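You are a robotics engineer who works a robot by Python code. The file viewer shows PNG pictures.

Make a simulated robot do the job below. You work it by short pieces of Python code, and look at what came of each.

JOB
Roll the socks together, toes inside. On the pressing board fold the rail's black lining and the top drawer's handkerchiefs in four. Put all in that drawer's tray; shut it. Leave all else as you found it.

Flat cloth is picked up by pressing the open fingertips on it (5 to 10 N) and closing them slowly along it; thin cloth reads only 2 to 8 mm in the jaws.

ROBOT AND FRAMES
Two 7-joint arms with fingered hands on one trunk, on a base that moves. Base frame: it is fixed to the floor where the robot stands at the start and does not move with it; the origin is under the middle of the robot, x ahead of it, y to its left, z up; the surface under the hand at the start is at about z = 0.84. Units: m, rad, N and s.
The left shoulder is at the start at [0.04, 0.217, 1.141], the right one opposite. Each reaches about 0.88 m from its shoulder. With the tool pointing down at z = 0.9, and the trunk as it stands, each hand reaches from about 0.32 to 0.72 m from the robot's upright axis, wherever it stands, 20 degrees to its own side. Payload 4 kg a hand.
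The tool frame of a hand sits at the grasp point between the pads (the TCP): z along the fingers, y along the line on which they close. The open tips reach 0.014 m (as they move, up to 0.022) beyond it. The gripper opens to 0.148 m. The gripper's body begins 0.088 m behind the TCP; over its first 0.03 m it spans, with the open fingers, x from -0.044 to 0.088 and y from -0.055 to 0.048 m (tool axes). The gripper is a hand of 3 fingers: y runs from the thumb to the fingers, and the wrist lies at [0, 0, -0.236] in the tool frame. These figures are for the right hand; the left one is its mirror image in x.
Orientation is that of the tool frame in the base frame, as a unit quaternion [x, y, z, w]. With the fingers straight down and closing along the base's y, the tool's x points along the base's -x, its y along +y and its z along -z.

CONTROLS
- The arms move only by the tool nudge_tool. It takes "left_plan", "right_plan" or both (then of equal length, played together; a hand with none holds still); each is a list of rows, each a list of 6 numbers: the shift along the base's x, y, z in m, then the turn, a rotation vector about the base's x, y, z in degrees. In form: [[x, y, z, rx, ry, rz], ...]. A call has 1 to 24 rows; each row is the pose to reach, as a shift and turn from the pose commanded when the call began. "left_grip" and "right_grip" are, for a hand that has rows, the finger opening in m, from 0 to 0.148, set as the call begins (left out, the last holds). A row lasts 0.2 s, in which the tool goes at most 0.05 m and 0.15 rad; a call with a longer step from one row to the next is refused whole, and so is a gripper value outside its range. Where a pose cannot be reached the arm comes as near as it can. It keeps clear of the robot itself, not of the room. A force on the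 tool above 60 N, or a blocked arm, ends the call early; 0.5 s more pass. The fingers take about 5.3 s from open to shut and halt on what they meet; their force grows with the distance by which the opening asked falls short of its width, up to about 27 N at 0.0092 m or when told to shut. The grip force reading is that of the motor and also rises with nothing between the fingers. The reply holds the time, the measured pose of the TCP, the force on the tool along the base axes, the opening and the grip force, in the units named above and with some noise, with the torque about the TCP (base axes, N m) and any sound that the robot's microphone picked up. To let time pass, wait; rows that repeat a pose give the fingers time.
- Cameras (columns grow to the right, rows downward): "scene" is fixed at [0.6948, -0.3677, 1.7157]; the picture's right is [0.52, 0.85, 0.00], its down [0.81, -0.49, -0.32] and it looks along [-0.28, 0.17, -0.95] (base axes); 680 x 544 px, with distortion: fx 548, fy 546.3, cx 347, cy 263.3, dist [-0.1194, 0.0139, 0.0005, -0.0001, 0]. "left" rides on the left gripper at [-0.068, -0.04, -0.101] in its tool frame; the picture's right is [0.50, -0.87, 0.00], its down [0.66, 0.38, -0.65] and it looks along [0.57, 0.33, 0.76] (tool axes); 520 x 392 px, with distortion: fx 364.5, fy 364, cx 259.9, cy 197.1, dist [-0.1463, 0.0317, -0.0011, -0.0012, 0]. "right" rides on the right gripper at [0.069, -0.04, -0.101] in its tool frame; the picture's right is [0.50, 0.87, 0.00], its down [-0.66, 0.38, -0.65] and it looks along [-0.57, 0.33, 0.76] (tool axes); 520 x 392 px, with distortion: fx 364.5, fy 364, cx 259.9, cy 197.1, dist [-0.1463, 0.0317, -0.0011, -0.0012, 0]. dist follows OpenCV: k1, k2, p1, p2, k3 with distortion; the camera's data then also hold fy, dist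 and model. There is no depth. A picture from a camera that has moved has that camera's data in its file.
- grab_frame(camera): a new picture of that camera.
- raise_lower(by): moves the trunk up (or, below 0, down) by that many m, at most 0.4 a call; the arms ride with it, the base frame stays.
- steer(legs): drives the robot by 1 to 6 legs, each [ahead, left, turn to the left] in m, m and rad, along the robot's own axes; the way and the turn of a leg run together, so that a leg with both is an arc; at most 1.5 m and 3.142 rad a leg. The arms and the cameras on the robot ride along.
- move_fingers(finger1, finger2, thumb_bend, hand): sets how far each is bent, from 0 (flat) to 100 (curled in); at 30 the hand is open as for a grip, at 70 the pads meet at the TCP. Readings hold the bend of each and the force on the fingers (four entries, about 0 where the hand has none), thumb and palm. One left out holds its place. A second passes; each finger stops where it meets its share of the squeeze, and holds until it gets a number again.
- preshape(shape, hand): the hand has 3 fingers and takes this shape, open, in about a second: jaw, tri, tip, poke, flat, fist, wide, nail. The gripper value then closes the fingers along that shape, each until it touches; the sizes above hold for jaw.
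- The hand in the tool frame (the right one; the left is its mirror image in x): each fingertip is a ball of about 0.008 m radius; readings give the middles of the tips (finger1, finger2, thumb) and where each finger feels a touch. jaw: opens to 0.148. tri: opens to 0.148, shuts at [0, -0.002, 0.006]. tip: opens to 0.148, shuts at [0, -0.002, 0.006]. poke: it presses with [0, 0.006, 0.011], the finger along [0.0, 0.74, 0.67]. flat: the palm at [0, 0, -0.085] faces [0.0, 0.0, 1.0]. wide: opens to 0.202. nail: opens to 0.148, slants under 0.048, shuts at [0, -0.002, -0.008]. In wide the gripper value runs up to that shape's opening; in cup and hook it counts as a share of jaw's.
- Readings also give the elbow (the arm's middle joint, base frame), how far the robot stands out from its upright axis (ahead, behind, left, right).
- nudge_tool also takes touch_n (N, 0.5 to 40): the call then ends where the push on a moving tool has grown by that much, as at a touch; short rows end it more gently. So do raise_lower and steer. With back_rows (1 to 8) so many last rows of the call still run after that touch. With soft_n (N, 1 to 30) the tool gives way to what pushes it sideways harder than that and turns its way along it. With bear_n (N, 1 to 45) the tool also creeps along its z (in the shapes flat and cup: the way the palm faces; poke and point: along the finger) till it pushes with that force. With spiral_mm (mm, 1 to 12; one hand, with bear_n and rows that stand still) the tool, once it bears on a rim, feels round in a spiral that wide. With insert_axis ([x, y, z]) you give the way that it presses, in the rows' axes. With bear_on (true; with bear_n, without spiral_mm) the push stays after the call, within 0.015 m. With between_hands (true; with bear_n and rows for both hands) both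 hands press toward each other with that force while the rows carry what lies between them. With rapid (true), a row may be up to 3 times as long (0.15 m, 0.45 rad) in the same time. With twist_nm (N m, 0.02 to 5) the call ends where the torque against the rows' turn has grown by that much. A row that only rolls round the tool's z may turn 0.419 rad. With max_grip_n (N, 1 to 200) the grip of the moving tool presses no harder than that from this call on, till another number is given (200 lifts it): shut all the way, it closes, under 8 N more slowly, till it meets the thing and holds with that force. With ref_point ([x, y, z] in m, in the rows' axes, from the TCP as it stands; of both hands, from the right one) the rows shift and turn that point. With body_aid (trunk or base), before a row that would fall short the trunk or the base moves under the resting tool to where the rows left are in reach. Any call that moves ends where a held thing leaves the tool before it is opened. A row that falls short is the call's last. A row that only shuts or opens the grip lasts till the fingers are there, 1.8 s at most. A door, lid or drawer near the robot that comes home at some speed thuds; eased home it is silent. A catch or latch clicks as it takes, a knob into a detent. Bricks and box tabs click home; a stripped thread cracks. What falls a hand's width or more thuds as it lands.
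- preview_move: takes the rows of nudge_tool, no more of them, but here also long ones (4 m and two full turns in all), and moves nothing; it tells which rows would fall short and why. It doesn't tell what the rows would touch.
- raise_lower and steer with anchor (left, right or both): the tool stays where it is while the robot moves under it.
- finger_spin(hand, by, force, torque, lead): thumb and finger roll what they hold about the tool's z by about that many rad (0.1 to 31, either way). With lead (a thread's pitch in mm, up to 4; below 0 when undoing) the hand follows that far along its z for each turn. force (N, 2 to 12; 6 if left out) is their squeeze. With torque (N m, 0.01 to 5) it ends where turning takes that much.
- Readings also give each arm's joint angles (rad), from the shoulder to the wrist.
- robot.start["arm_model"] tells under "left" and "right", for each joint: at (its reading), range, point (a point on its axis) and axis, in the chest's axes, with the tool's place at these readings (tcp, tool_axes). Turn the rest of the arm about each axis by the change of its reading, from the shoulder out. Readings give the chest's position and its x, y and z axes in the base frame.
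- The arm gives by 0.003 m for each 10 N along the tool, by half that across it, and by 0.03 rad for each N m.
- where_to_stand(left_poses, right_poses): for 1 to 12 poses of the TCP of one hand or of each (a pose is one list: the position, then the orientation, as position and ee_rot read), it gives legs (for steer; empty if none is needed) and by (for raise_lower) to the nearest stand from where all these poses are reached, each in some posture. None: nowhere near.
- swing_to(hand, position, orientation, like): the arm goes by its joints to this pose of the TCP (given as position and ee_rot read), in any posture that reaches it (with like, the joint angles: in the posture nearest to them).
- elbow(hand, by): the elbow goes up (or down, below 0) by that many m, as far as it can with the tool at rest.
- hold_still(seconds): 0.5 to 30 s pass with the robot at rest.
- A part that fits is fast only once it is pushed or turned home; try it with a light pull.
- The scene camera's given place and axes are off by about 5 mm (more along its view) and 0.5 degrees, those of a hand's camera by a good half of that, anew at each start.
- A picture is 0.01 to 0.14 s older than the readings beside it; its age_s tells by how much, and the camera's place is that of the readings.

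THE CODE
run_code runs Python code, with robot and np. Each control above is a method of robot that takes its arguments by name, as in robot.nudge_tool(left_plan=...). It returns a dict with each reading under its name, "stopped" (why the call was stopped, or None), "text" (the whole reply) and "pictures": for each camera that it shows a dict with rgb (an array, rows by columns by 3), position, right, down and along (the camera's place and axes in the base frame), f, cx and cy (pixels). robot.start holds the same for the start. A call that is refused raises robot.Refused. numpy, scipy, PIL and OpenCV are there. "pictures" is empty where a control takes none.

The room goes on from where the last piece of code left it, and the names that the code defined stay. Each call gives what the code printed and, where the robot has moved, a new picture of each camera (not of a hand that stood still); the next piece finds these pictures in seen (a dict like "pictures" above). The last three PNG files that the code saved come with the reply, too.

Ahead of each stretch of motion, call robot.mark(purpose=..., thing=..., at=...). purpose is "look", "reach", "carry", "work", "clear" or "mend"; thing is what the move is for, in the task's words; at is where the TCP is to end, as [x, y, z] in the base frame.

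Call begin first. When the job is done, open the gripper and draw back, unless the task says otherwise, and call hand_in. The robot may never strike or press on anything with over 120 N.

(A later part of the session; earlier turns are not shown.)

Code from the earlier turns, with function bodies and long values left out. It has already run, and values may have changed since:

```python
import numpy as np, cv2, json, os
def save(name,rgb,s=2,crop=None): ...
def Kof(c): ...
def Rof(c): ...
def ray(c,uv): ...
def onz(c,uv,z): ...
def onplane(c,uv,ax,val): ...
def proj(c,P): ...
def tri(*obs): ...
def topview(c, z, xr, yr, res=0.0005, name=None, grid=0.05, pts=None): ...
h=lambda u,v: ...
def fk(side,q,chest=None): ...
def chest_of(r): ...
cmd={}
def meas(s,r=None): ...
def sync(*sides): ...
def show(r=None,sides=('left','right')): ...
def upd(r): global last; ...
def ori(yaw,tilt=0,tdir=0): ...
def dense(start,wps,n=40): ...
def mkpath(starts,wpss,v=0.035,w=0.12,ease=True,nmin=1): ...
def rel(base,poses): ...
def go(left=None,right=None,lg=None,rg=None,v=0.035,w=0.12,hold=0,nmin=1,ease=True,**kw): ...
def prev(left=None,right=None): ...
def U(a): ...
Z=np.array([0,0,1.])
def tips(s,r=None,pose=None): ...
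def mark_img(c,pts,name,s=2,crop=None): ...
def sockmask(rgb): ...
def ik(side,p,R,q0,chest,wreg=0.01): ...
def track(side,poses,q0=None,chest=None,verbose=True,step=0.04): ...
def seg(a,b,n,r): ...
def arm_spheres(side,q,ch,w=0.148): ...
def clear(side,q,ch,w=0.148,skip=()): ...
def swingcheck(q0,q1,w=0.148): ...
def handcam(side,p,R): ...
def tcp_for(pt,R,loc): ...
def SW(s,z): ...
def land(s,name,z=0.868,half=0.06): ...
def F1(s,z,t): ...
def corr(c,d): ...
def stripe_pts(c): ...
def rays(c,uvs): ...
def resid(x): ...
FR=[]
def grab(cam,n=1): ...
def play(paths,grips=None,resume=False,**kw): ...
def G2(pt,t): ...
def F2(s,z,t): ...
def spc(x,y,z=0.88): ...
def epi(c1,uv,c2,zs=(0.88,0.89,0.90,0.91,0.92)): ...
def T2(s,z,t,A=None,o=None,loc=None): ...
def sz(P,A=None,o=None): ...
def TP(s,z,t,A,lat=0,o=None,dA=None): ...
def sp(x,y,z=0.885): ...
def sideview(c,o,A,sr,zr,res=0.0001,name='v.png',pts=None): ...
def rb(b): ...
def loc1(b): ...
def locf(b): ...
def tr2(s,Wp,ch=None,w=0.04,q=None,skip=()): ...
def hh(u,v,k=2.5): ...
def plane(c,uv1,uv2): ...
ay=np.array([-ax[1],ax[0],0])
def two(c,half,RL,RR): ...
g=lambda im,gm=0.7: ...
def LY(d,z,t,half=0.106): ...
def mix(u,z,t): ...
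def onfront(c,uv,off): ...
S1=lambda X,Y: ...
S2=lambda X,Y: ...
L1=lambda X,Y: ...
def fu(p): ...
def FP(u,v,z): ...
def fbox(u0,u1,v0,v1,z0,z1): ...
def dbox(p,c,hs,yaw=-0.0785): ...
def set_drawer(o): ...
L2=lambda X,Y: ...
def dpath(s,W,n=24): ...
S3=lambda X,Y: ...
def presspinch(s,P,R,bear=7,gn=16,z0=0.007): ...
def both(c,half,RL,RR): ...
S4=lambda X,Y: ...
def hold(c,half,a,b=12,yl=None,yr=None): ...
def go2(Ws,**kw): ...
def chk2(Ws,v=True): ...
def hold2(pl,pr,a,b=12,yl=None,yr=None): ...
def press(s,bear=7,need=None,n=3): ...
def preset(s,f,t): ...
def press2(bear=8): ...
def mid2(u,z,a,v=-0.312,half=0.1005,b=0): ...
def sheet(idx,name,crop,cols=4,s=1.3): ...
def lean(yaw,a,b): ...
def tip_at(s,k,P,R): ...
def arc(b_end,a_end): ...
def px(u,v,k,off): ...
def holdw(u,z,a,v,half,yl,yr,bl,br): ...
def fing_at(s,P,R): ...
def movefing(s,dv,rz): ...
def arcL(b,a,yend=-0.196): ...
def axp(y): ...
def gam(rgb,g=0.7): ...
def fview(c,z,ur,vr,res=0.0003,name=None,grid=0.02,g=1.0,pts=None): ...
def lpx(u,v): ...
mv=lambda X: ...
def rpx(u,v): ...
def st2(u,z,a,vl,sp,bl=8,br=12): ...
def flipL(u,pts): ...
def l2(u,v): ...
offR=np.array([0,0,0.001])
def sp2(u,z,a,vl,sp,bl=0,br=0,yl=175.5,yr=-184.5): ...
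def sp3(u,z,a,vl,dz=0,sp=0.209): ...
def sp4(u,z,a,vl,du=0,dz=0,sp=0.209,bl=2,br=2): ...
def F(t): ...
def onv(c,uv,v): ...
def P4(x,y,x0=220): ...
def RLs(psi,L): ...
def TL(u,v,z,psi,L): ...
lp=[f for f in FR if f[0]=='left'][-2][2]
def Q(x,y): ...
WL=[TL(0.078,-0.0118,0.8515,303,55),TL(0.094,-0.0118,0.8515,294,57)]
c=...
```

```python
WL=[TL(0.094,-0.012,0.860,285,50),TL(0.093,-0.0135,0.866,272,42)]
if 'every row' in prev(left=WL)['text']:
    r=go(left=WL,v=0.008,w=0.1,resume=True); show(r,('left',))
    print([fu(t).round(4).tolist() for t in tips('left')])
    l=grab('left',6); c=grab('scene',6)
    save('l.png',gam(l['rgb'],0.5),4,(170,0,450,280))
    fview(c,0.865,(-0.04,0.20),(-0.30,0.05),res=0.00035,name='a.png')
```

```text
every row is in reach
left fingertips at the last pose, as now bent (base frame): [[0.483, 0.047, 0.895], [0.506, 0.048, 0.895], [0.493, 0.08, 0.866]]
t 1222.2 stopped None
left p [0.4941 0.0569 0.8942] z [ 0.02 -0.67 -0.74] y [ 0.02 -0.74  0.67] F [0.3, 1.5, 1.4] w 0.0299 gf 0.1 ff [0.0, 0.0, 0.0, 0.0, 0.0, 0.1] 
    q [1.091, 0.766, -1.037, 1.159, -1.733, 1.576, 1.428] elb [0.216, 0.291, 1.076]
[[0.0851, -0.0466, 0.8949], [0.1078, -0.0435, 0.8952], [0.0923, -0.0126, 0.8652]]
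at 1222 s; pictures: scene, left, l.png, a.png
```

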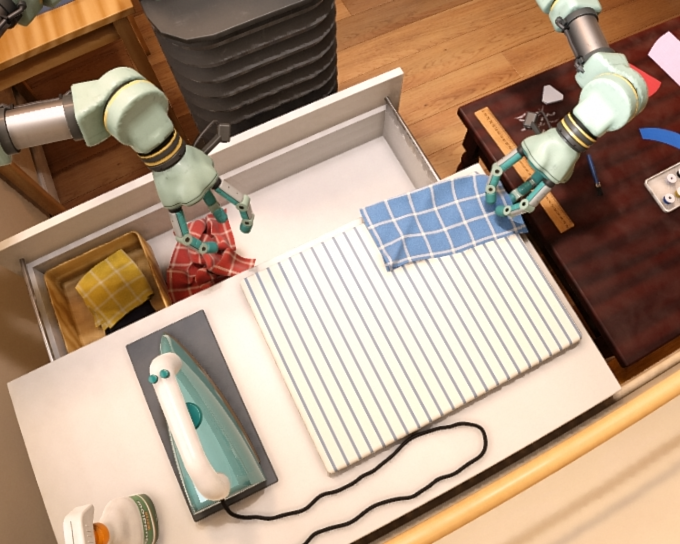

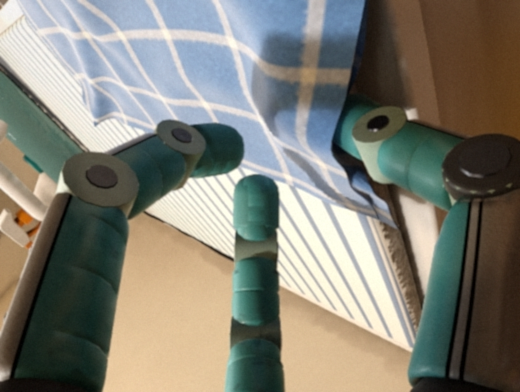

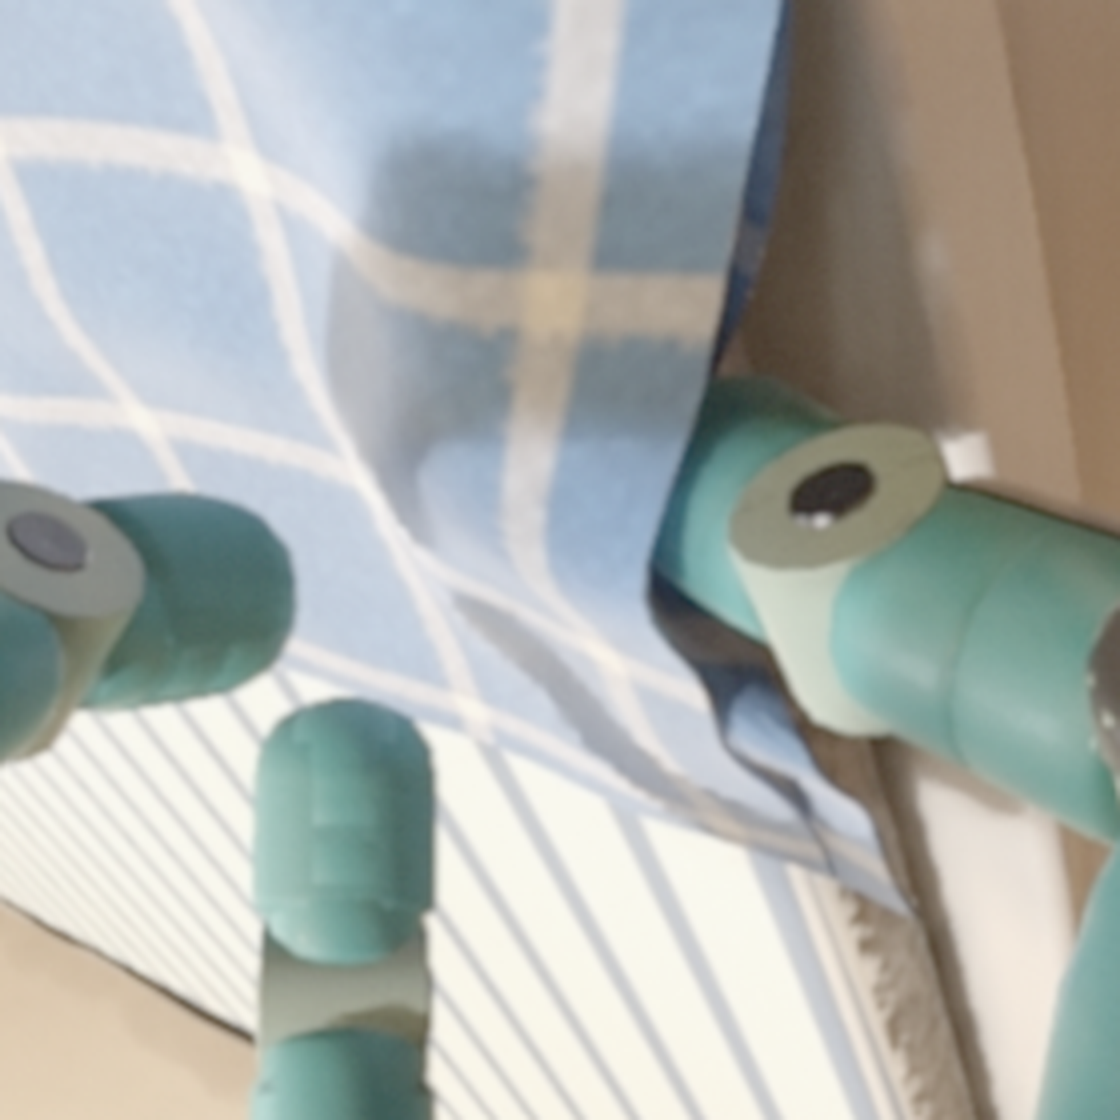

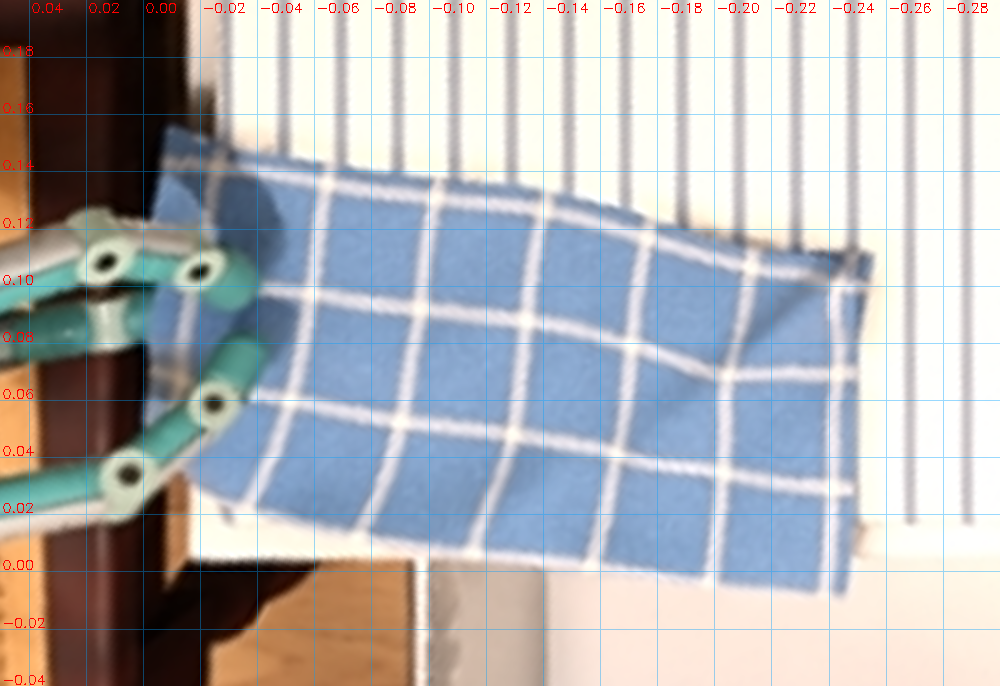

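```python
l=grab('left',16)
x=l['rgb'].astype(float)/255
save('l.png',(np.clip(x*3,0,1)**0.6*255).astype(np.uint8),9,(310,70,410,210))
save('l2.png',gam(l['rgb'],0.7),9,(310,70,410,210))
```

```text
at 1222 s; pictures: l.png, l2.png
```

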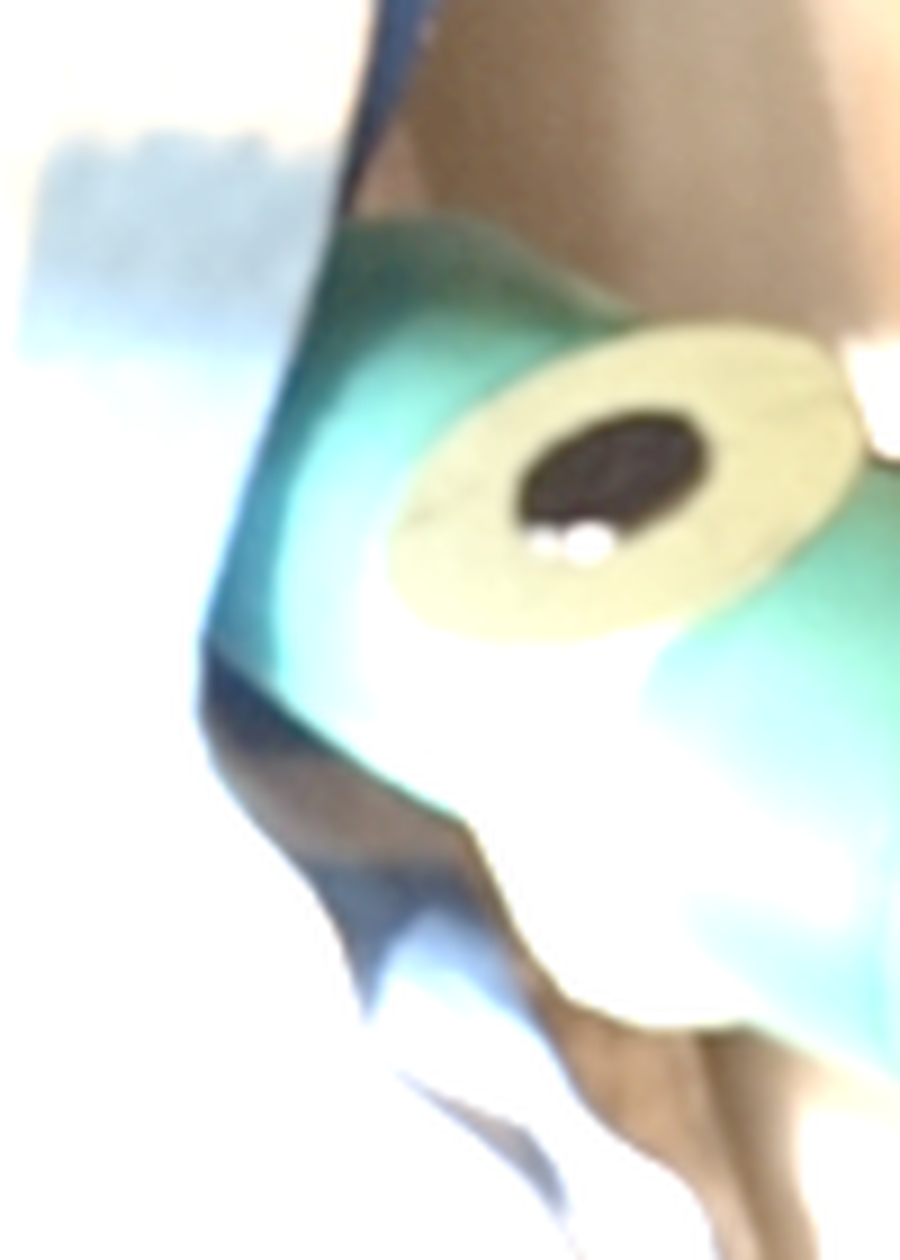

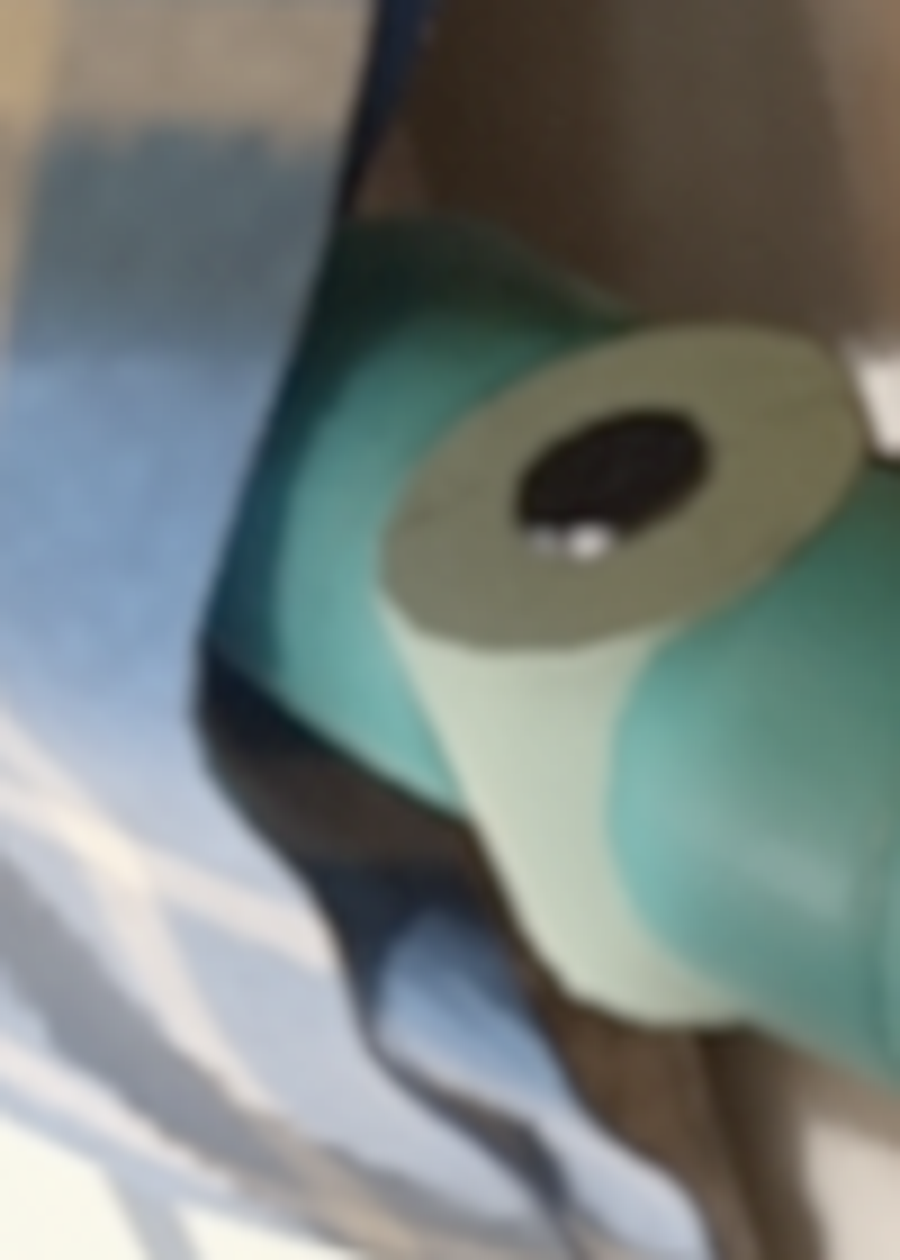

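```python
WL=[TL(0.093,0.000,0.862,270,44),TL(0.092,0.016,0.853,268,48)]
robot.mark(purpose='mend',thing='blue handkerchief',at=WL[-1][0].tolist())
r=go(left=WL,v=0.015,w=0.1,resume=True); show(r,('left',))
print([fu(t).round(4).tolist() for t in tips('left')])
l=grab('left',8); c=grab('scene',6)
save('l.png',gam(l['rgb'],0.5),4,(190,0,450,280))
fview(c,0.865,(-0.04,0.20),(-0.30,0.05),res=0.00035,name='a.png')
```

```text
t 1223.6 stopped None
left p [0.4946 0.0884 0.8842] z [-0.03 -0.74 -0.67] y [-0.03 -0.67  0.74] F [0.4, -0.8, 1.1] w 0.0295 gf 0.0 ff [0.1, 0.0, 0.0, 0.0, 0.0, 0.0] 
    q [1.093, 0.747, -1.047, 0.922, -1.634, 1.707, 1.087] elb [0.22, 0.285, 1.075]
[[0.0824, -0.0143, 0.8859], [0.1052, -0.0127, 0.8862], [0.0935, 0.0152, 0.8531]]
at 1224 s; pictures: scene, left, l.png, a.png
```

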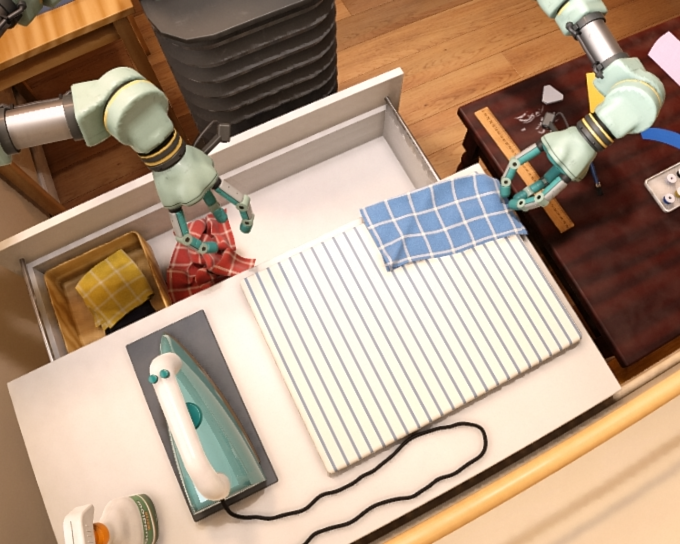

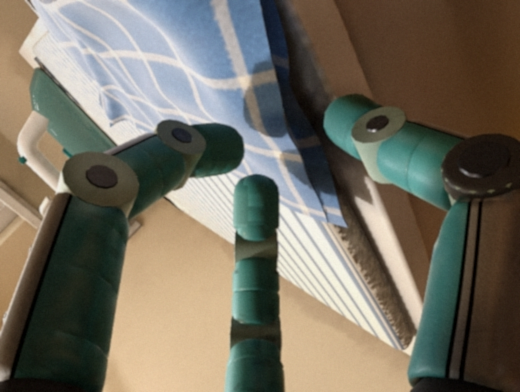

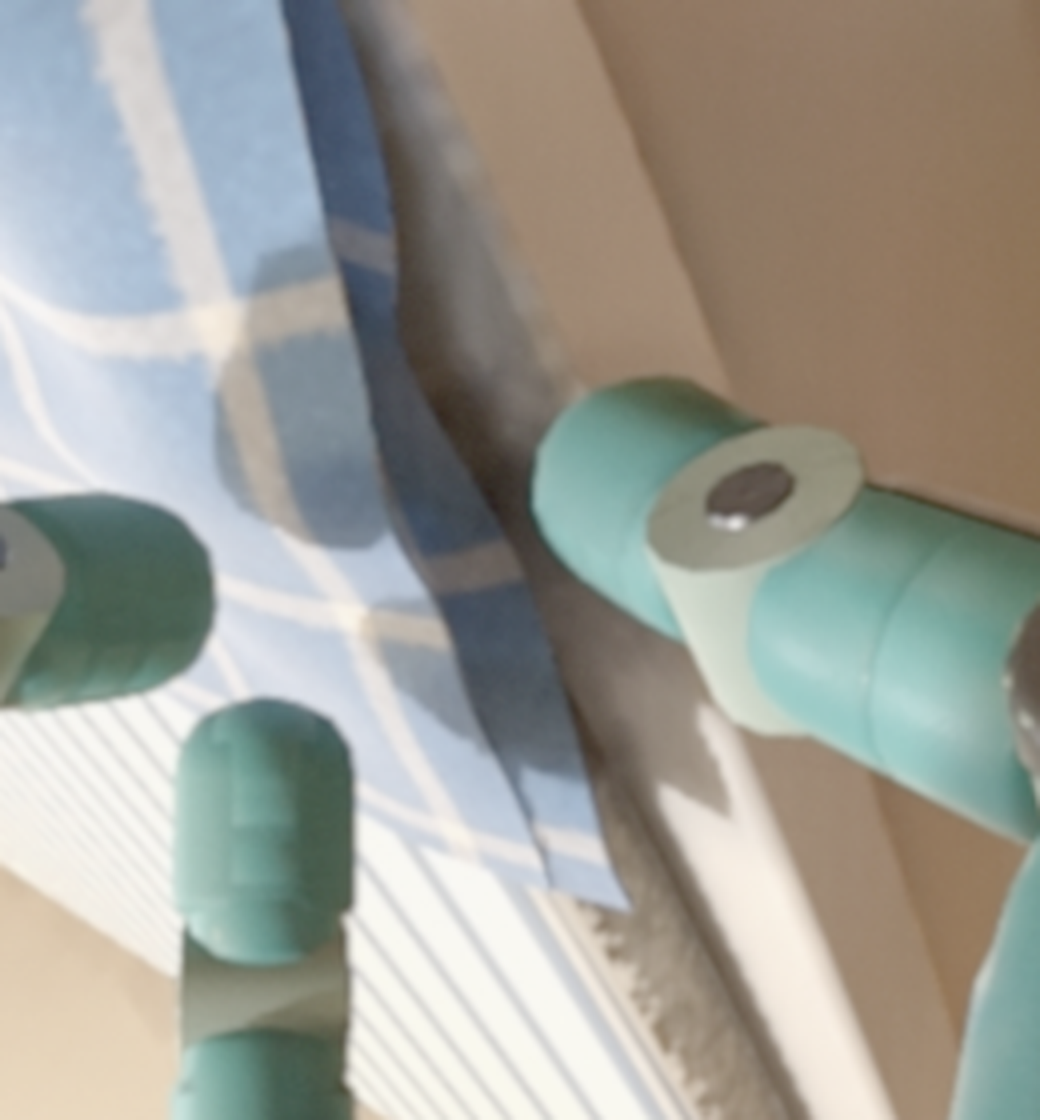

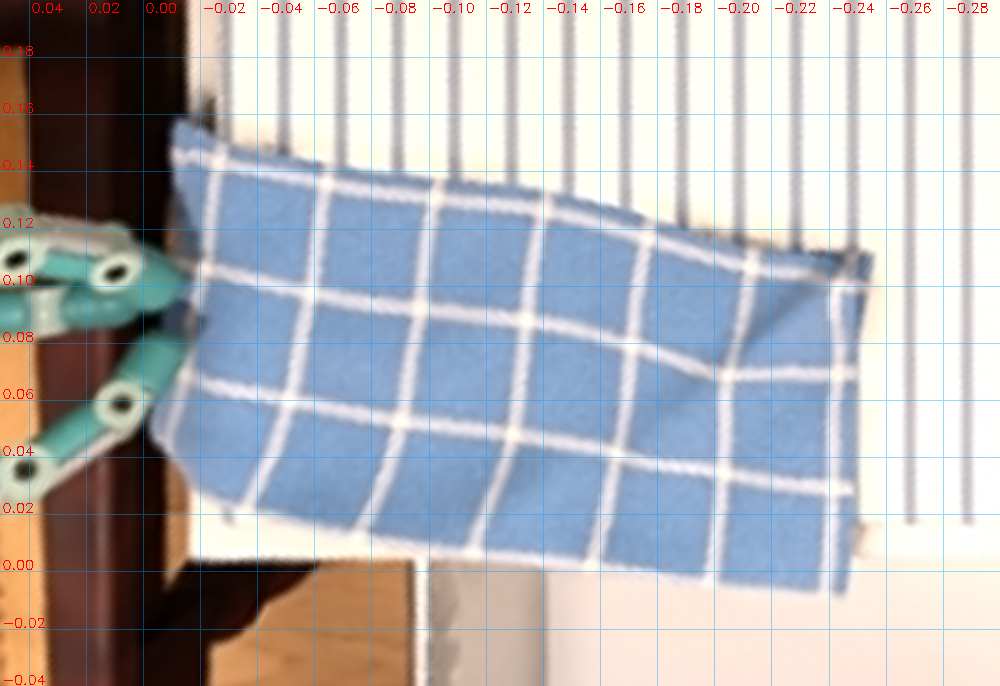

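```python
def Q(x,y): return (190+x/4,y/4)
for n,q in [('low1',(397,258)),('dent',(410,360)),('low2',(520,560)),('lowm',(560,680)),('low3',(605,845)),('lowc',(632,912)),('up1',(345,300)),('up2',(450,630)),('upc',(552,885))]:
    print(n,[onv(l,Q(*q),v).round(4).tolist() for v in (0.0,-0.004,-0.008,-0.012,-0.016)])
fview(c,0.862,(0.0,0.18),(-0.08,0.03),res=0.00018,name='a.png',grid=0.01,g=0.7)
```

```text
low1 [[0.0697, 0.0, 0.8517], [0.0717, -0.004, 0.8488], [0.0737, -0.008, 0.846], [0.0756, -0.012, 0.8431], [0.0776, -0.016, 0.8402]]
dent [[0.0775, 0.0, 0.8554], [0.0798, -0.004, 0.8527], [0.0821, -0.008, 0.85], [0.0844, -0.012, 0.8472], [0.0867, -0.016, 0.8445]]
low2 [[0.1013, 0.0, 0.855], [0.1045, -0.004, 0.8522], [0.1078, -0.008, 0.8495], [0.1111, -0.012, 0.8467], [0.1144, -0.016, 0.844]]
lowm [[0.1155, 0.0, 0.8573], [0.1193, -0.004, 0.8547], [0.1232, -0.008, 0.852], [0.1271, -0.012, 0.8494], [0.1309, -0.016, 0.8467]]
low3 [[0.1367, 0.0, 0.862], [0.1415, -0.004, 0.8595], [0.1462, -0.008, 0.8571], [0.151, -0.012, 0.8546], [0.1557, -0.016, 0.8522]]
lowc [[0.1477, 0.0, 0.8631], [0.1529, -0.004, 0.8607], [0.1581, -0.008, 0.8583], [0.1633, -0.012, 0.8559], [0.1685, -0.016, 0.8535]]
up1 [[0.0692, 0.0, 0.8582], [0.0711, -0.004, 0.8556], [0.0731, -0.008, 0.853], [0.075, -0.012, 0.8504], [0.077, -0.016, 0.8478]]
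up2 [[0.1006, 0.0, 0.8654], [0.1038, -0.004, 0.8631], [0.1071, -0.008, 0.8608], [0.1103, -0.012, 0.8585], [0.1135, -0.016, 0.8562]]
upc [[0.134, 0.0, 0.8701], [0.1386, -0.004, 0.8679], [0.1433, -0.008, 0.8658], [0.1479, -0.012, 0.8637], [0.1526, -0.016, 0.8616]]
at 1224 s; pictures: a.png
```

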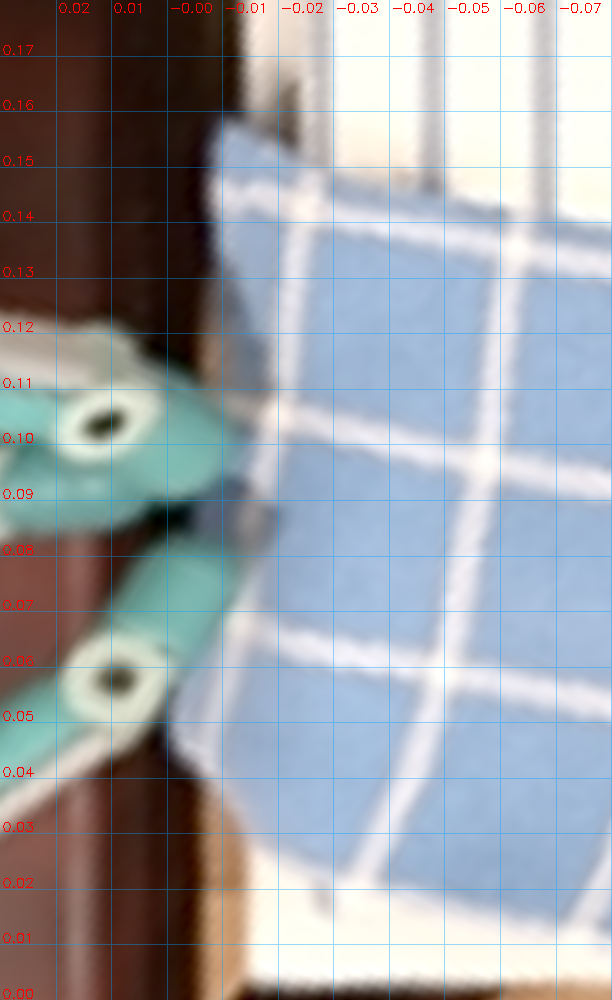

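```python
RC=lean(-364.5,58,0)
thR=np.array([0,-0.028,0.0062])
def TR0(u,v,z,R=RC,th=thR): return (FP(u,v,z)-R.apply(th)+offR,R)
WR=[(FP(-0.06,-0.33,0.92),lean(-364.5,42,-5)),TR0(-0.045,-0.235,0.856),TR0(-0.026,-0.222,0.846)]
tr2('right',WR,w=0.04,skip=('board',))
robot.mark(purpose='mend',thing='blue handkerchief',at=WR[-1][0].tolist())
if 'every row' in prev(right=WR)['text']:
    r=go(right=WR,rg=0.04,v=0.035,w=0.12,resume=True); show(r,('right',))
    print([fu(t).round(4).tolist() for t in tips('right')])
    rr=grab('right',4); c=grab('scene',4)
    save('r.png',gam(rr['rgb'],0.7),2)
    fview(c,0.865,(-0.06,0.20),(-0.30,0.05),res=0.00035,name='a.png')
```

```text
[ 0.32 -0.22  0.92] err 0.000 0.0 q [ 1.54  0.36 -1.97  2.42  1.25 -2.03  2.84] elb [ 0.25 -0.48  1.17] wr [ 0.16 -0.23  1.09]
       [('top', 0.084), ('panel', 0.163), ('handle', 0.197)]
[ 0.35 -0.13  0.88] err 0.000 0.0 q [ 1.2   0.06 -1.89  2.08  1.19 -2.55  2.98] elb [ 0.24 -0.38  1.05] wr [ 0.15 -0.12  1.01]
       [('top', 0.039), ('panel', 0.112), ('iron', 0.142)]
[ 0.37 -0.12  0.87] err 0.000 0.0 q [ 1.23  0.03 -1.92  1.98  1.09 -2.38  2.88] elb [ 0.25 -0.36  1.06] wr [ 0.17 -0.1   1.  ]
       [('top', 0.018), ('panel', 0.106), ('dleft', 0.147)]
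every row is in reach
right fingertips at the last pose, as now bent (base frame): [[0.384, -0.093, 0.884], [0.38, -0.149, 0.884], [0.356, -0.119, 0.842]]
t 1226.0 stopped None
right p [ 0.3686 -0.1201  0.8733] z [ 0.85 -0.07 -0.53] y [ 0.53 -0.04  0.85] F [0.9, -0.8, 3.1] w 0.0392 gf 0.0 ff [0.0, 0.0, 0.0, 0.1, 0.0, 0.0] 
    q [1.145, 0.059, -1.831, 1.993, 1.058, -2.445, 2.813] elb [0.237, -0.373, 1.033]
[[-0.004, -0.1972, 0.8818], [-0.0034, -0.2469, 0.882], [-0.0254, -0.2219, 0.8464]]
at 1226 s; pictures: scene, right, r.png, a.png
```

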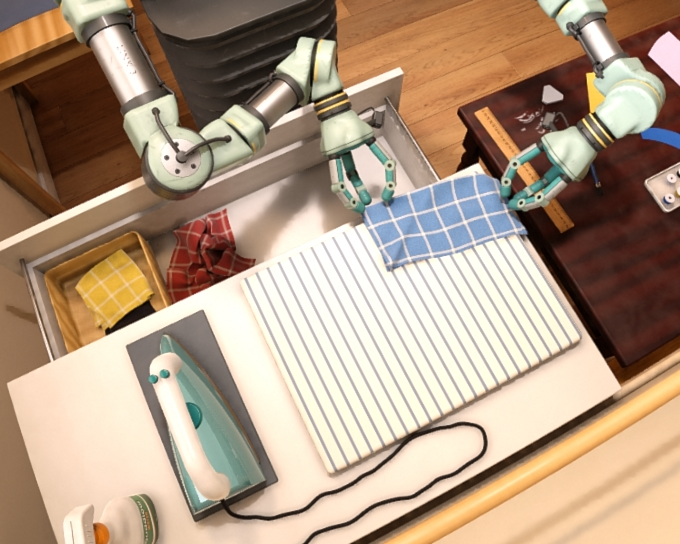

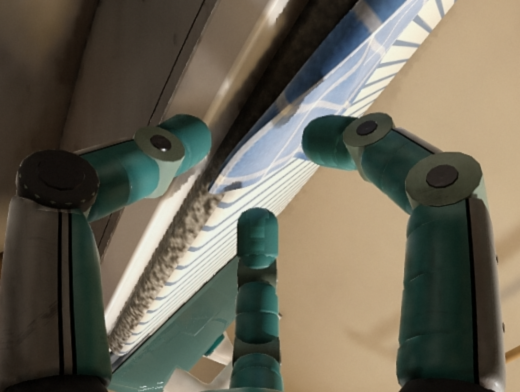

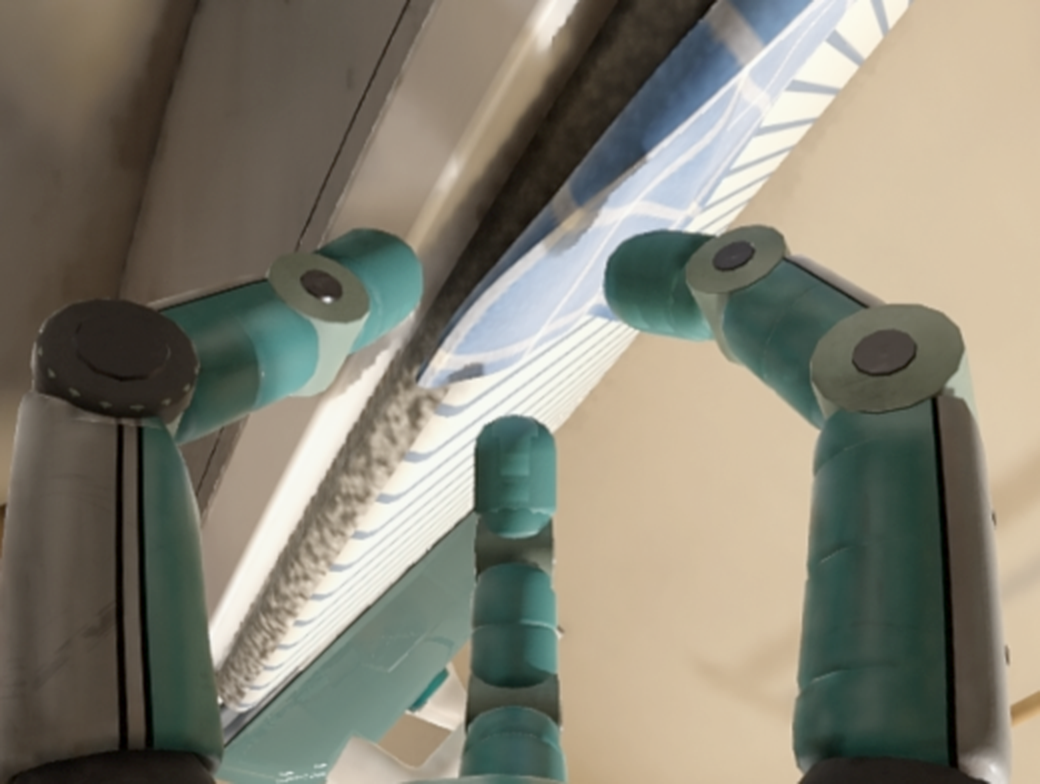

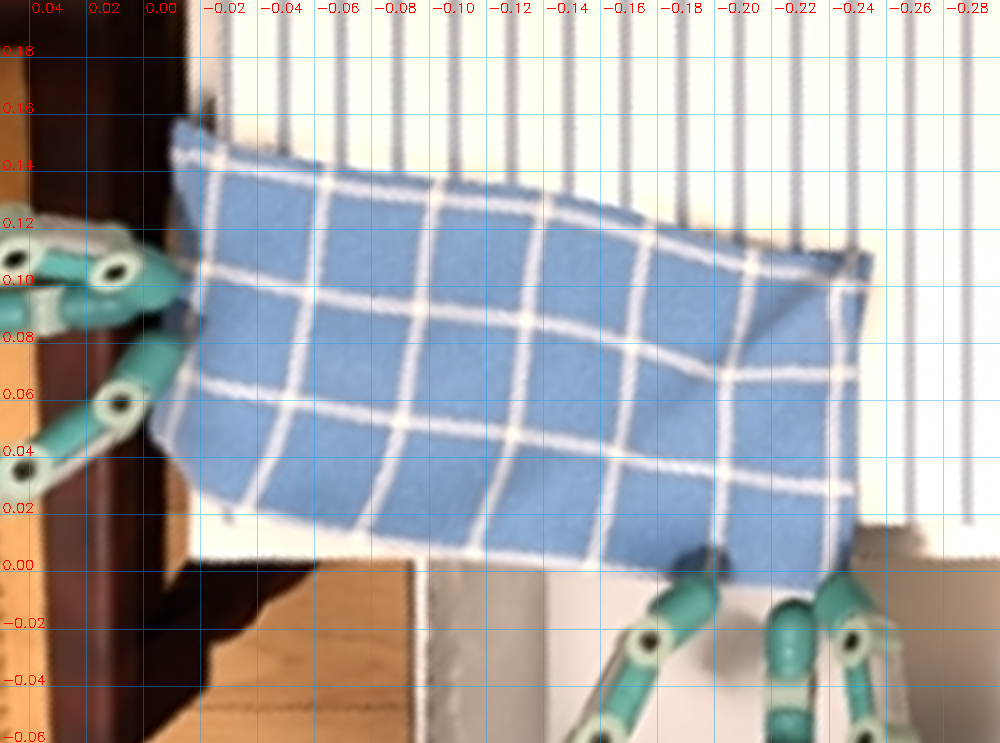

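```python
r=go(right=[TR0(-0.014,-0.222,0.849),TR0(-0.004,-0.222,0.8505)],v=0.008,resume=True)
r=go(right=[cmd['right']],rg=0,hold=2,max_grip_n=8,resume=True); show(r,('right',))
print([fu(t).round(4).tolist() for t in tips('right')],r['right_bend'])
rr=grab('right',2); c=grab('scene',4)
save('r.png',gam(rr['rgb'],0.7),2)
fview(c,0.865,(-0.06,0.20),(-0.30,0.05),res=0.00035,name='a.png')
```

```text
t 1230.7 stopped None
right p [ 0.3897 -0.1214  0.877 ] z [ 0.85 -0.07 -0.53] y [ 0.53 -0.04  0.85] F [-0.3, -1.4, 3.5] w 0.0 gf 4.4 ff [0.0, 0.0, 0.1, 0.0, 1.5, 0.0] 
    q [1.107, 0.086, -1.747, 1.946, 0.944, -2.339, 2.635] elb [0.231, -0.382, 1.024]
[[0.0147, -0.2135, 0.8772], [0.0133, -0.23, 0.8772], [0.0059, -0.2217, 0.8648]] [69.0, 69.0, 70.0]
at 1231 s; pictures: scene, right, r.png, a.png
```

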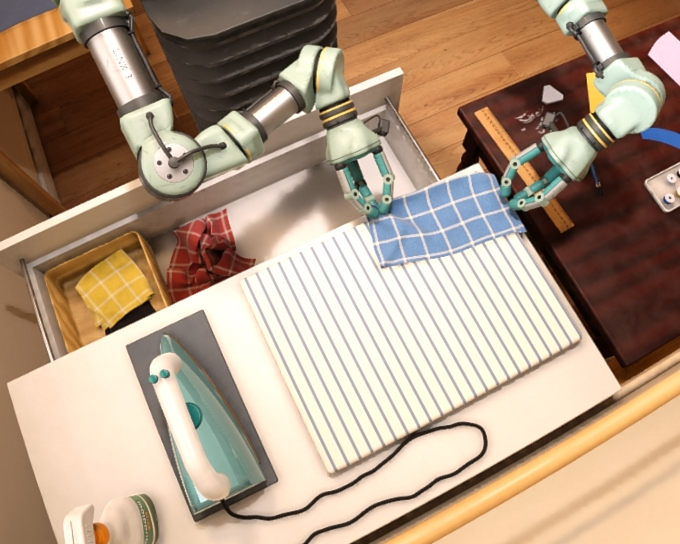

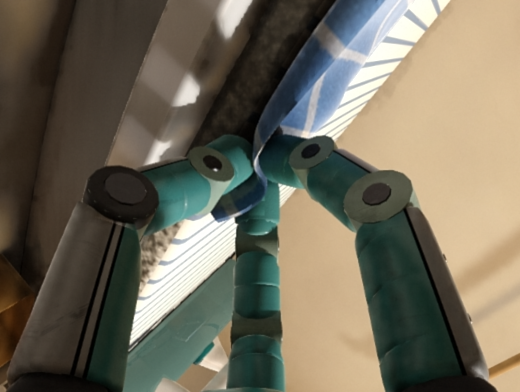

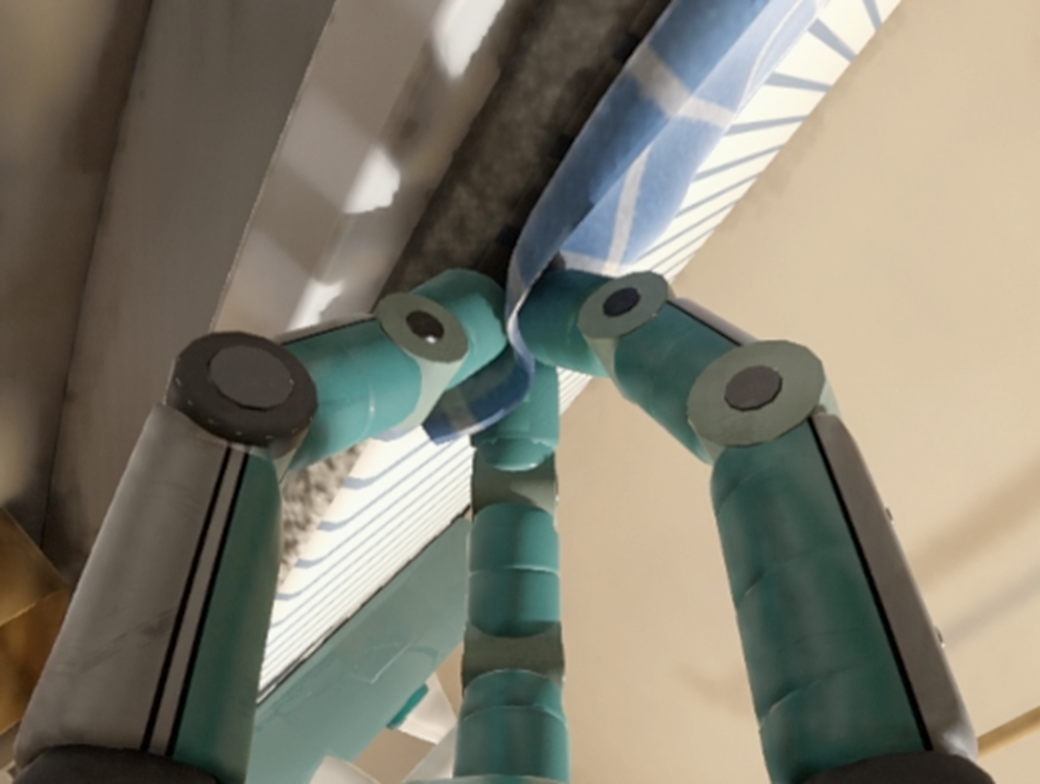

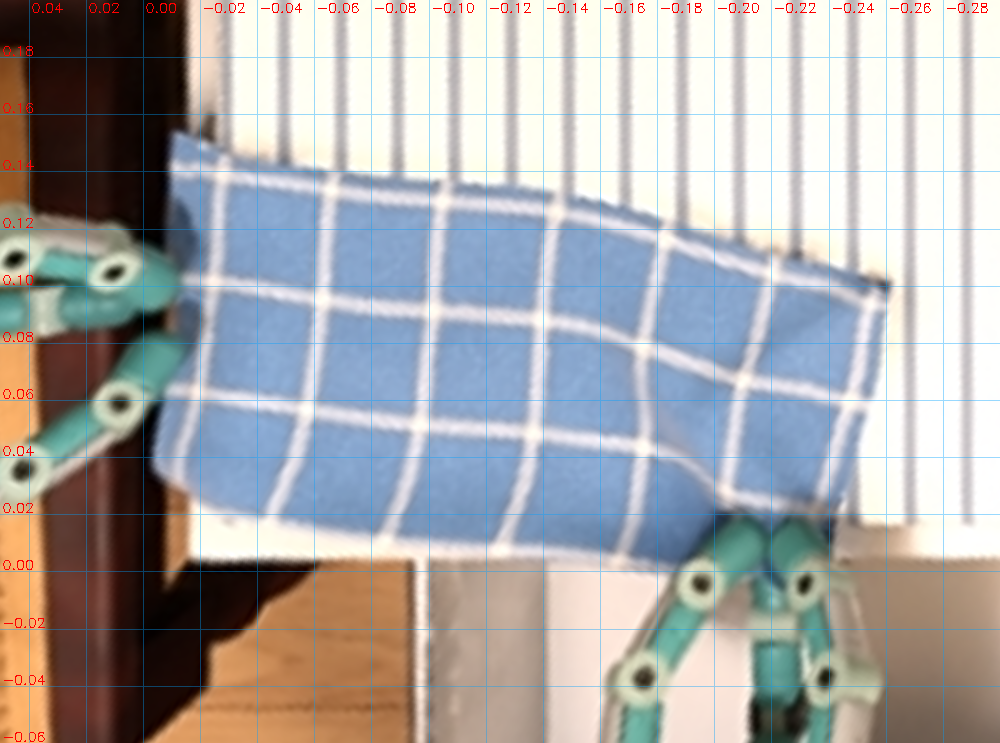

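```python
l=grab('left',8)
save('l.png',gam(l['rgb'],0.5),4,(190,0,450,280))
fview(c,0.862,(0.0,0.18),(-0.08,0.03),res=0.00018,name='a.png',grid=0.01,g=0.7)
```

```text
at 1231 s; pictures: l.png, a.png
```

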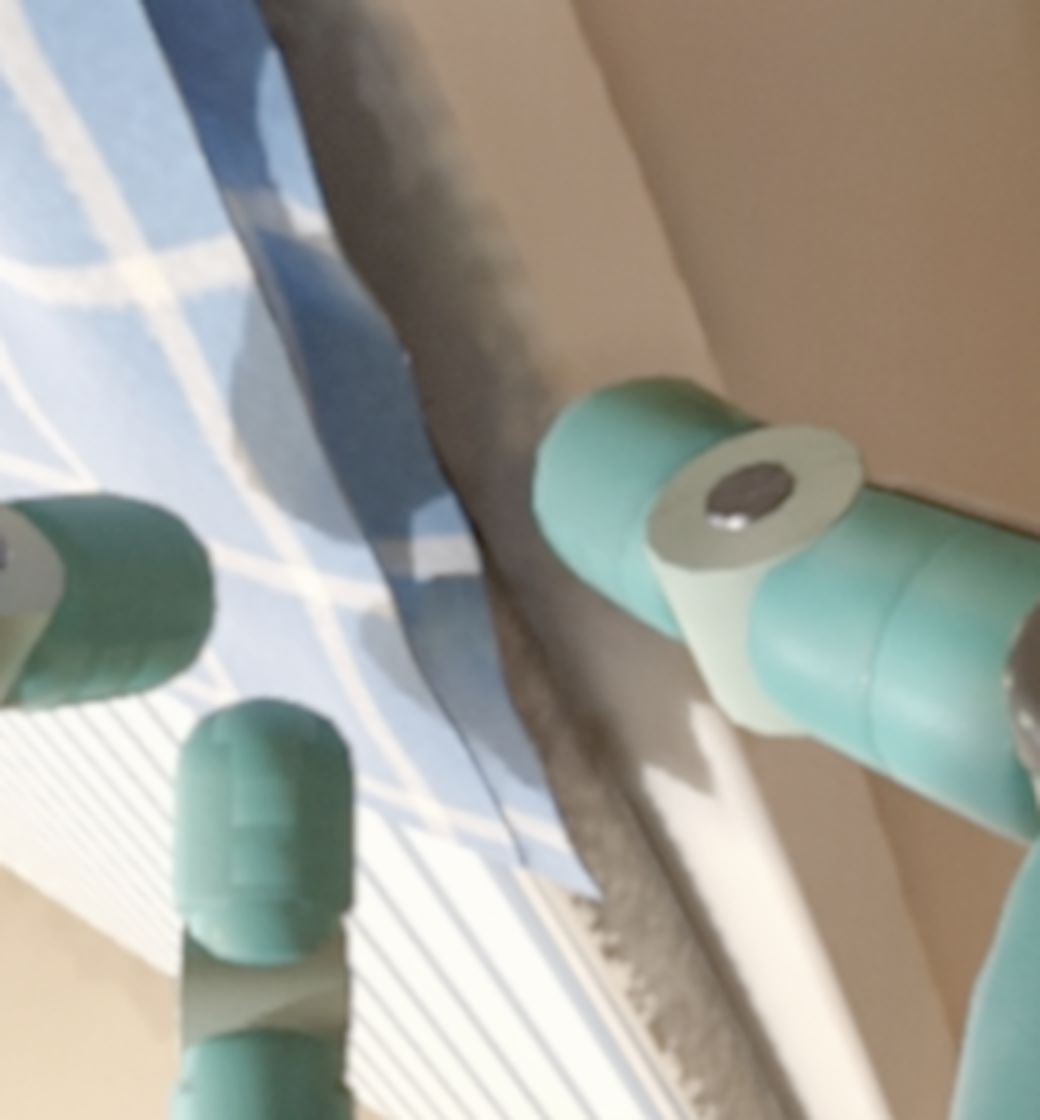

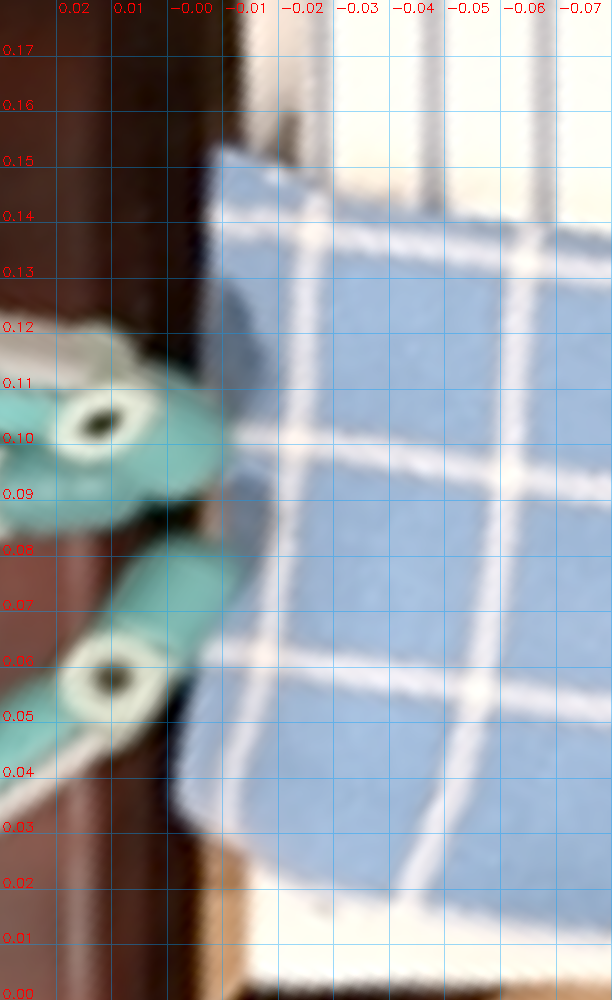

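```python
for n,q in [('low1',(328,222)),('mid',(410,355)),('low2',(480,555)),('lowm',(510,700)),('lowc',(603,898)),('up1',(245,255)),('up2',(395,598)),('upc',(526,868))]:
    print(n,[onv(l,Q(*q),v).round(4).tolist() for v in (0.0,-0.004,-0.008,-0.012,-0.016)])
```

```text
low1 [[0.0636, 0.0, 0.8554], [0.0652, -0.004, 0.8527], [0.0669, -0.008, 0.8501], [0.0686, -0.012, 0.8474], [0.0703, -0.016, 0.8447]]
mid [[0.0776, 0.0, 0.8545], [0.0799, -0.004, 0.8518], [0.0822, -0.008, 0.8491], [0.0845, -0.012, 0.8464], [0.0867, -0.016, 0.8436]]
low2 [[0.0979, 0.0, 0.8581], [0.101, -0.004, 0.8555], [0.1041, -0.008, 0.8529], [0.1072, -0.012, 0.8503], [0.1104, -0.016, 0.8477]]
lowm [[0.1128, -0.0, 0.8629], [0.1165, -0.004, 0.8606], [0.1202, -0.008, 0.8582], [0.1239, -0.012, 0.8558], [0.1277, -0.016, 0.8534]]
lowc [[0.143, 0.0, 0.8649], [0.148, -0.004, 0.8626], [0.1529, -0.008, 0.8603], [0.1579, -0.012, 0.858], [0.1629, -0.016, 0.8557]]
up1 [[0.0608, 0.0, 0.8637], [0.0624, -0.004, 0.8613], [0.064, -0.008, 0.859], [0.0656, -0.012, 0.8566], [0.0672, -0.016, 0.8543]]
up2 [[0.094, 0.0, 0.8681], [0.097, -0.004, 0.8659], [0.0999, -0.008, 0.8638], [0.1029, -0.012, 0.8616], [0.1058, -0.016, 0.8594]]
upc [[0.13, 0.0, 0.8711], [0.1345, -0.004, 0.8691], [0.1389, -0.008, 0.867], [0.1433, -0.012, 0.865], [0.1478, -0.016, 0.863]]
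at 1231 s; pictures: none, as the robot has not moved
```

```python
p,R=cmd['right']
r=go(right=[(p-0.0055*ay+Z*0.001,R)],v=0.003,resume=True,max_grip_n=10); show(r,('right',))
l=grab('left',8); c=grab('scene',4)
save('l.png',gam(l['rgb'],0.5),4,(190,0,450,280))
fview(c,0.865,(-0.06,0.20),(-0.30,0.05),res=0.00035,name='a.png')
```

```text
t 1232.1 stopped None
right p [ 0.3894 -0.1267  0.8784] z [ 0.85 -0.07 -0.53] y [ 0.53 -0.04  0.85] F [-0.1, 0.2, 2.5] w 0.0 gf 4.6 ff [0.0, 0.1, 0.0, 0.0, 1.2, 0.0] 
    q [1.107, 0.101, -1.744, 1.963, 0.944, -2.342, 2.634] elb [0.23, -0.387, 1.024]
at 1232 s; pictures: scene, right, l.png, a.png
```

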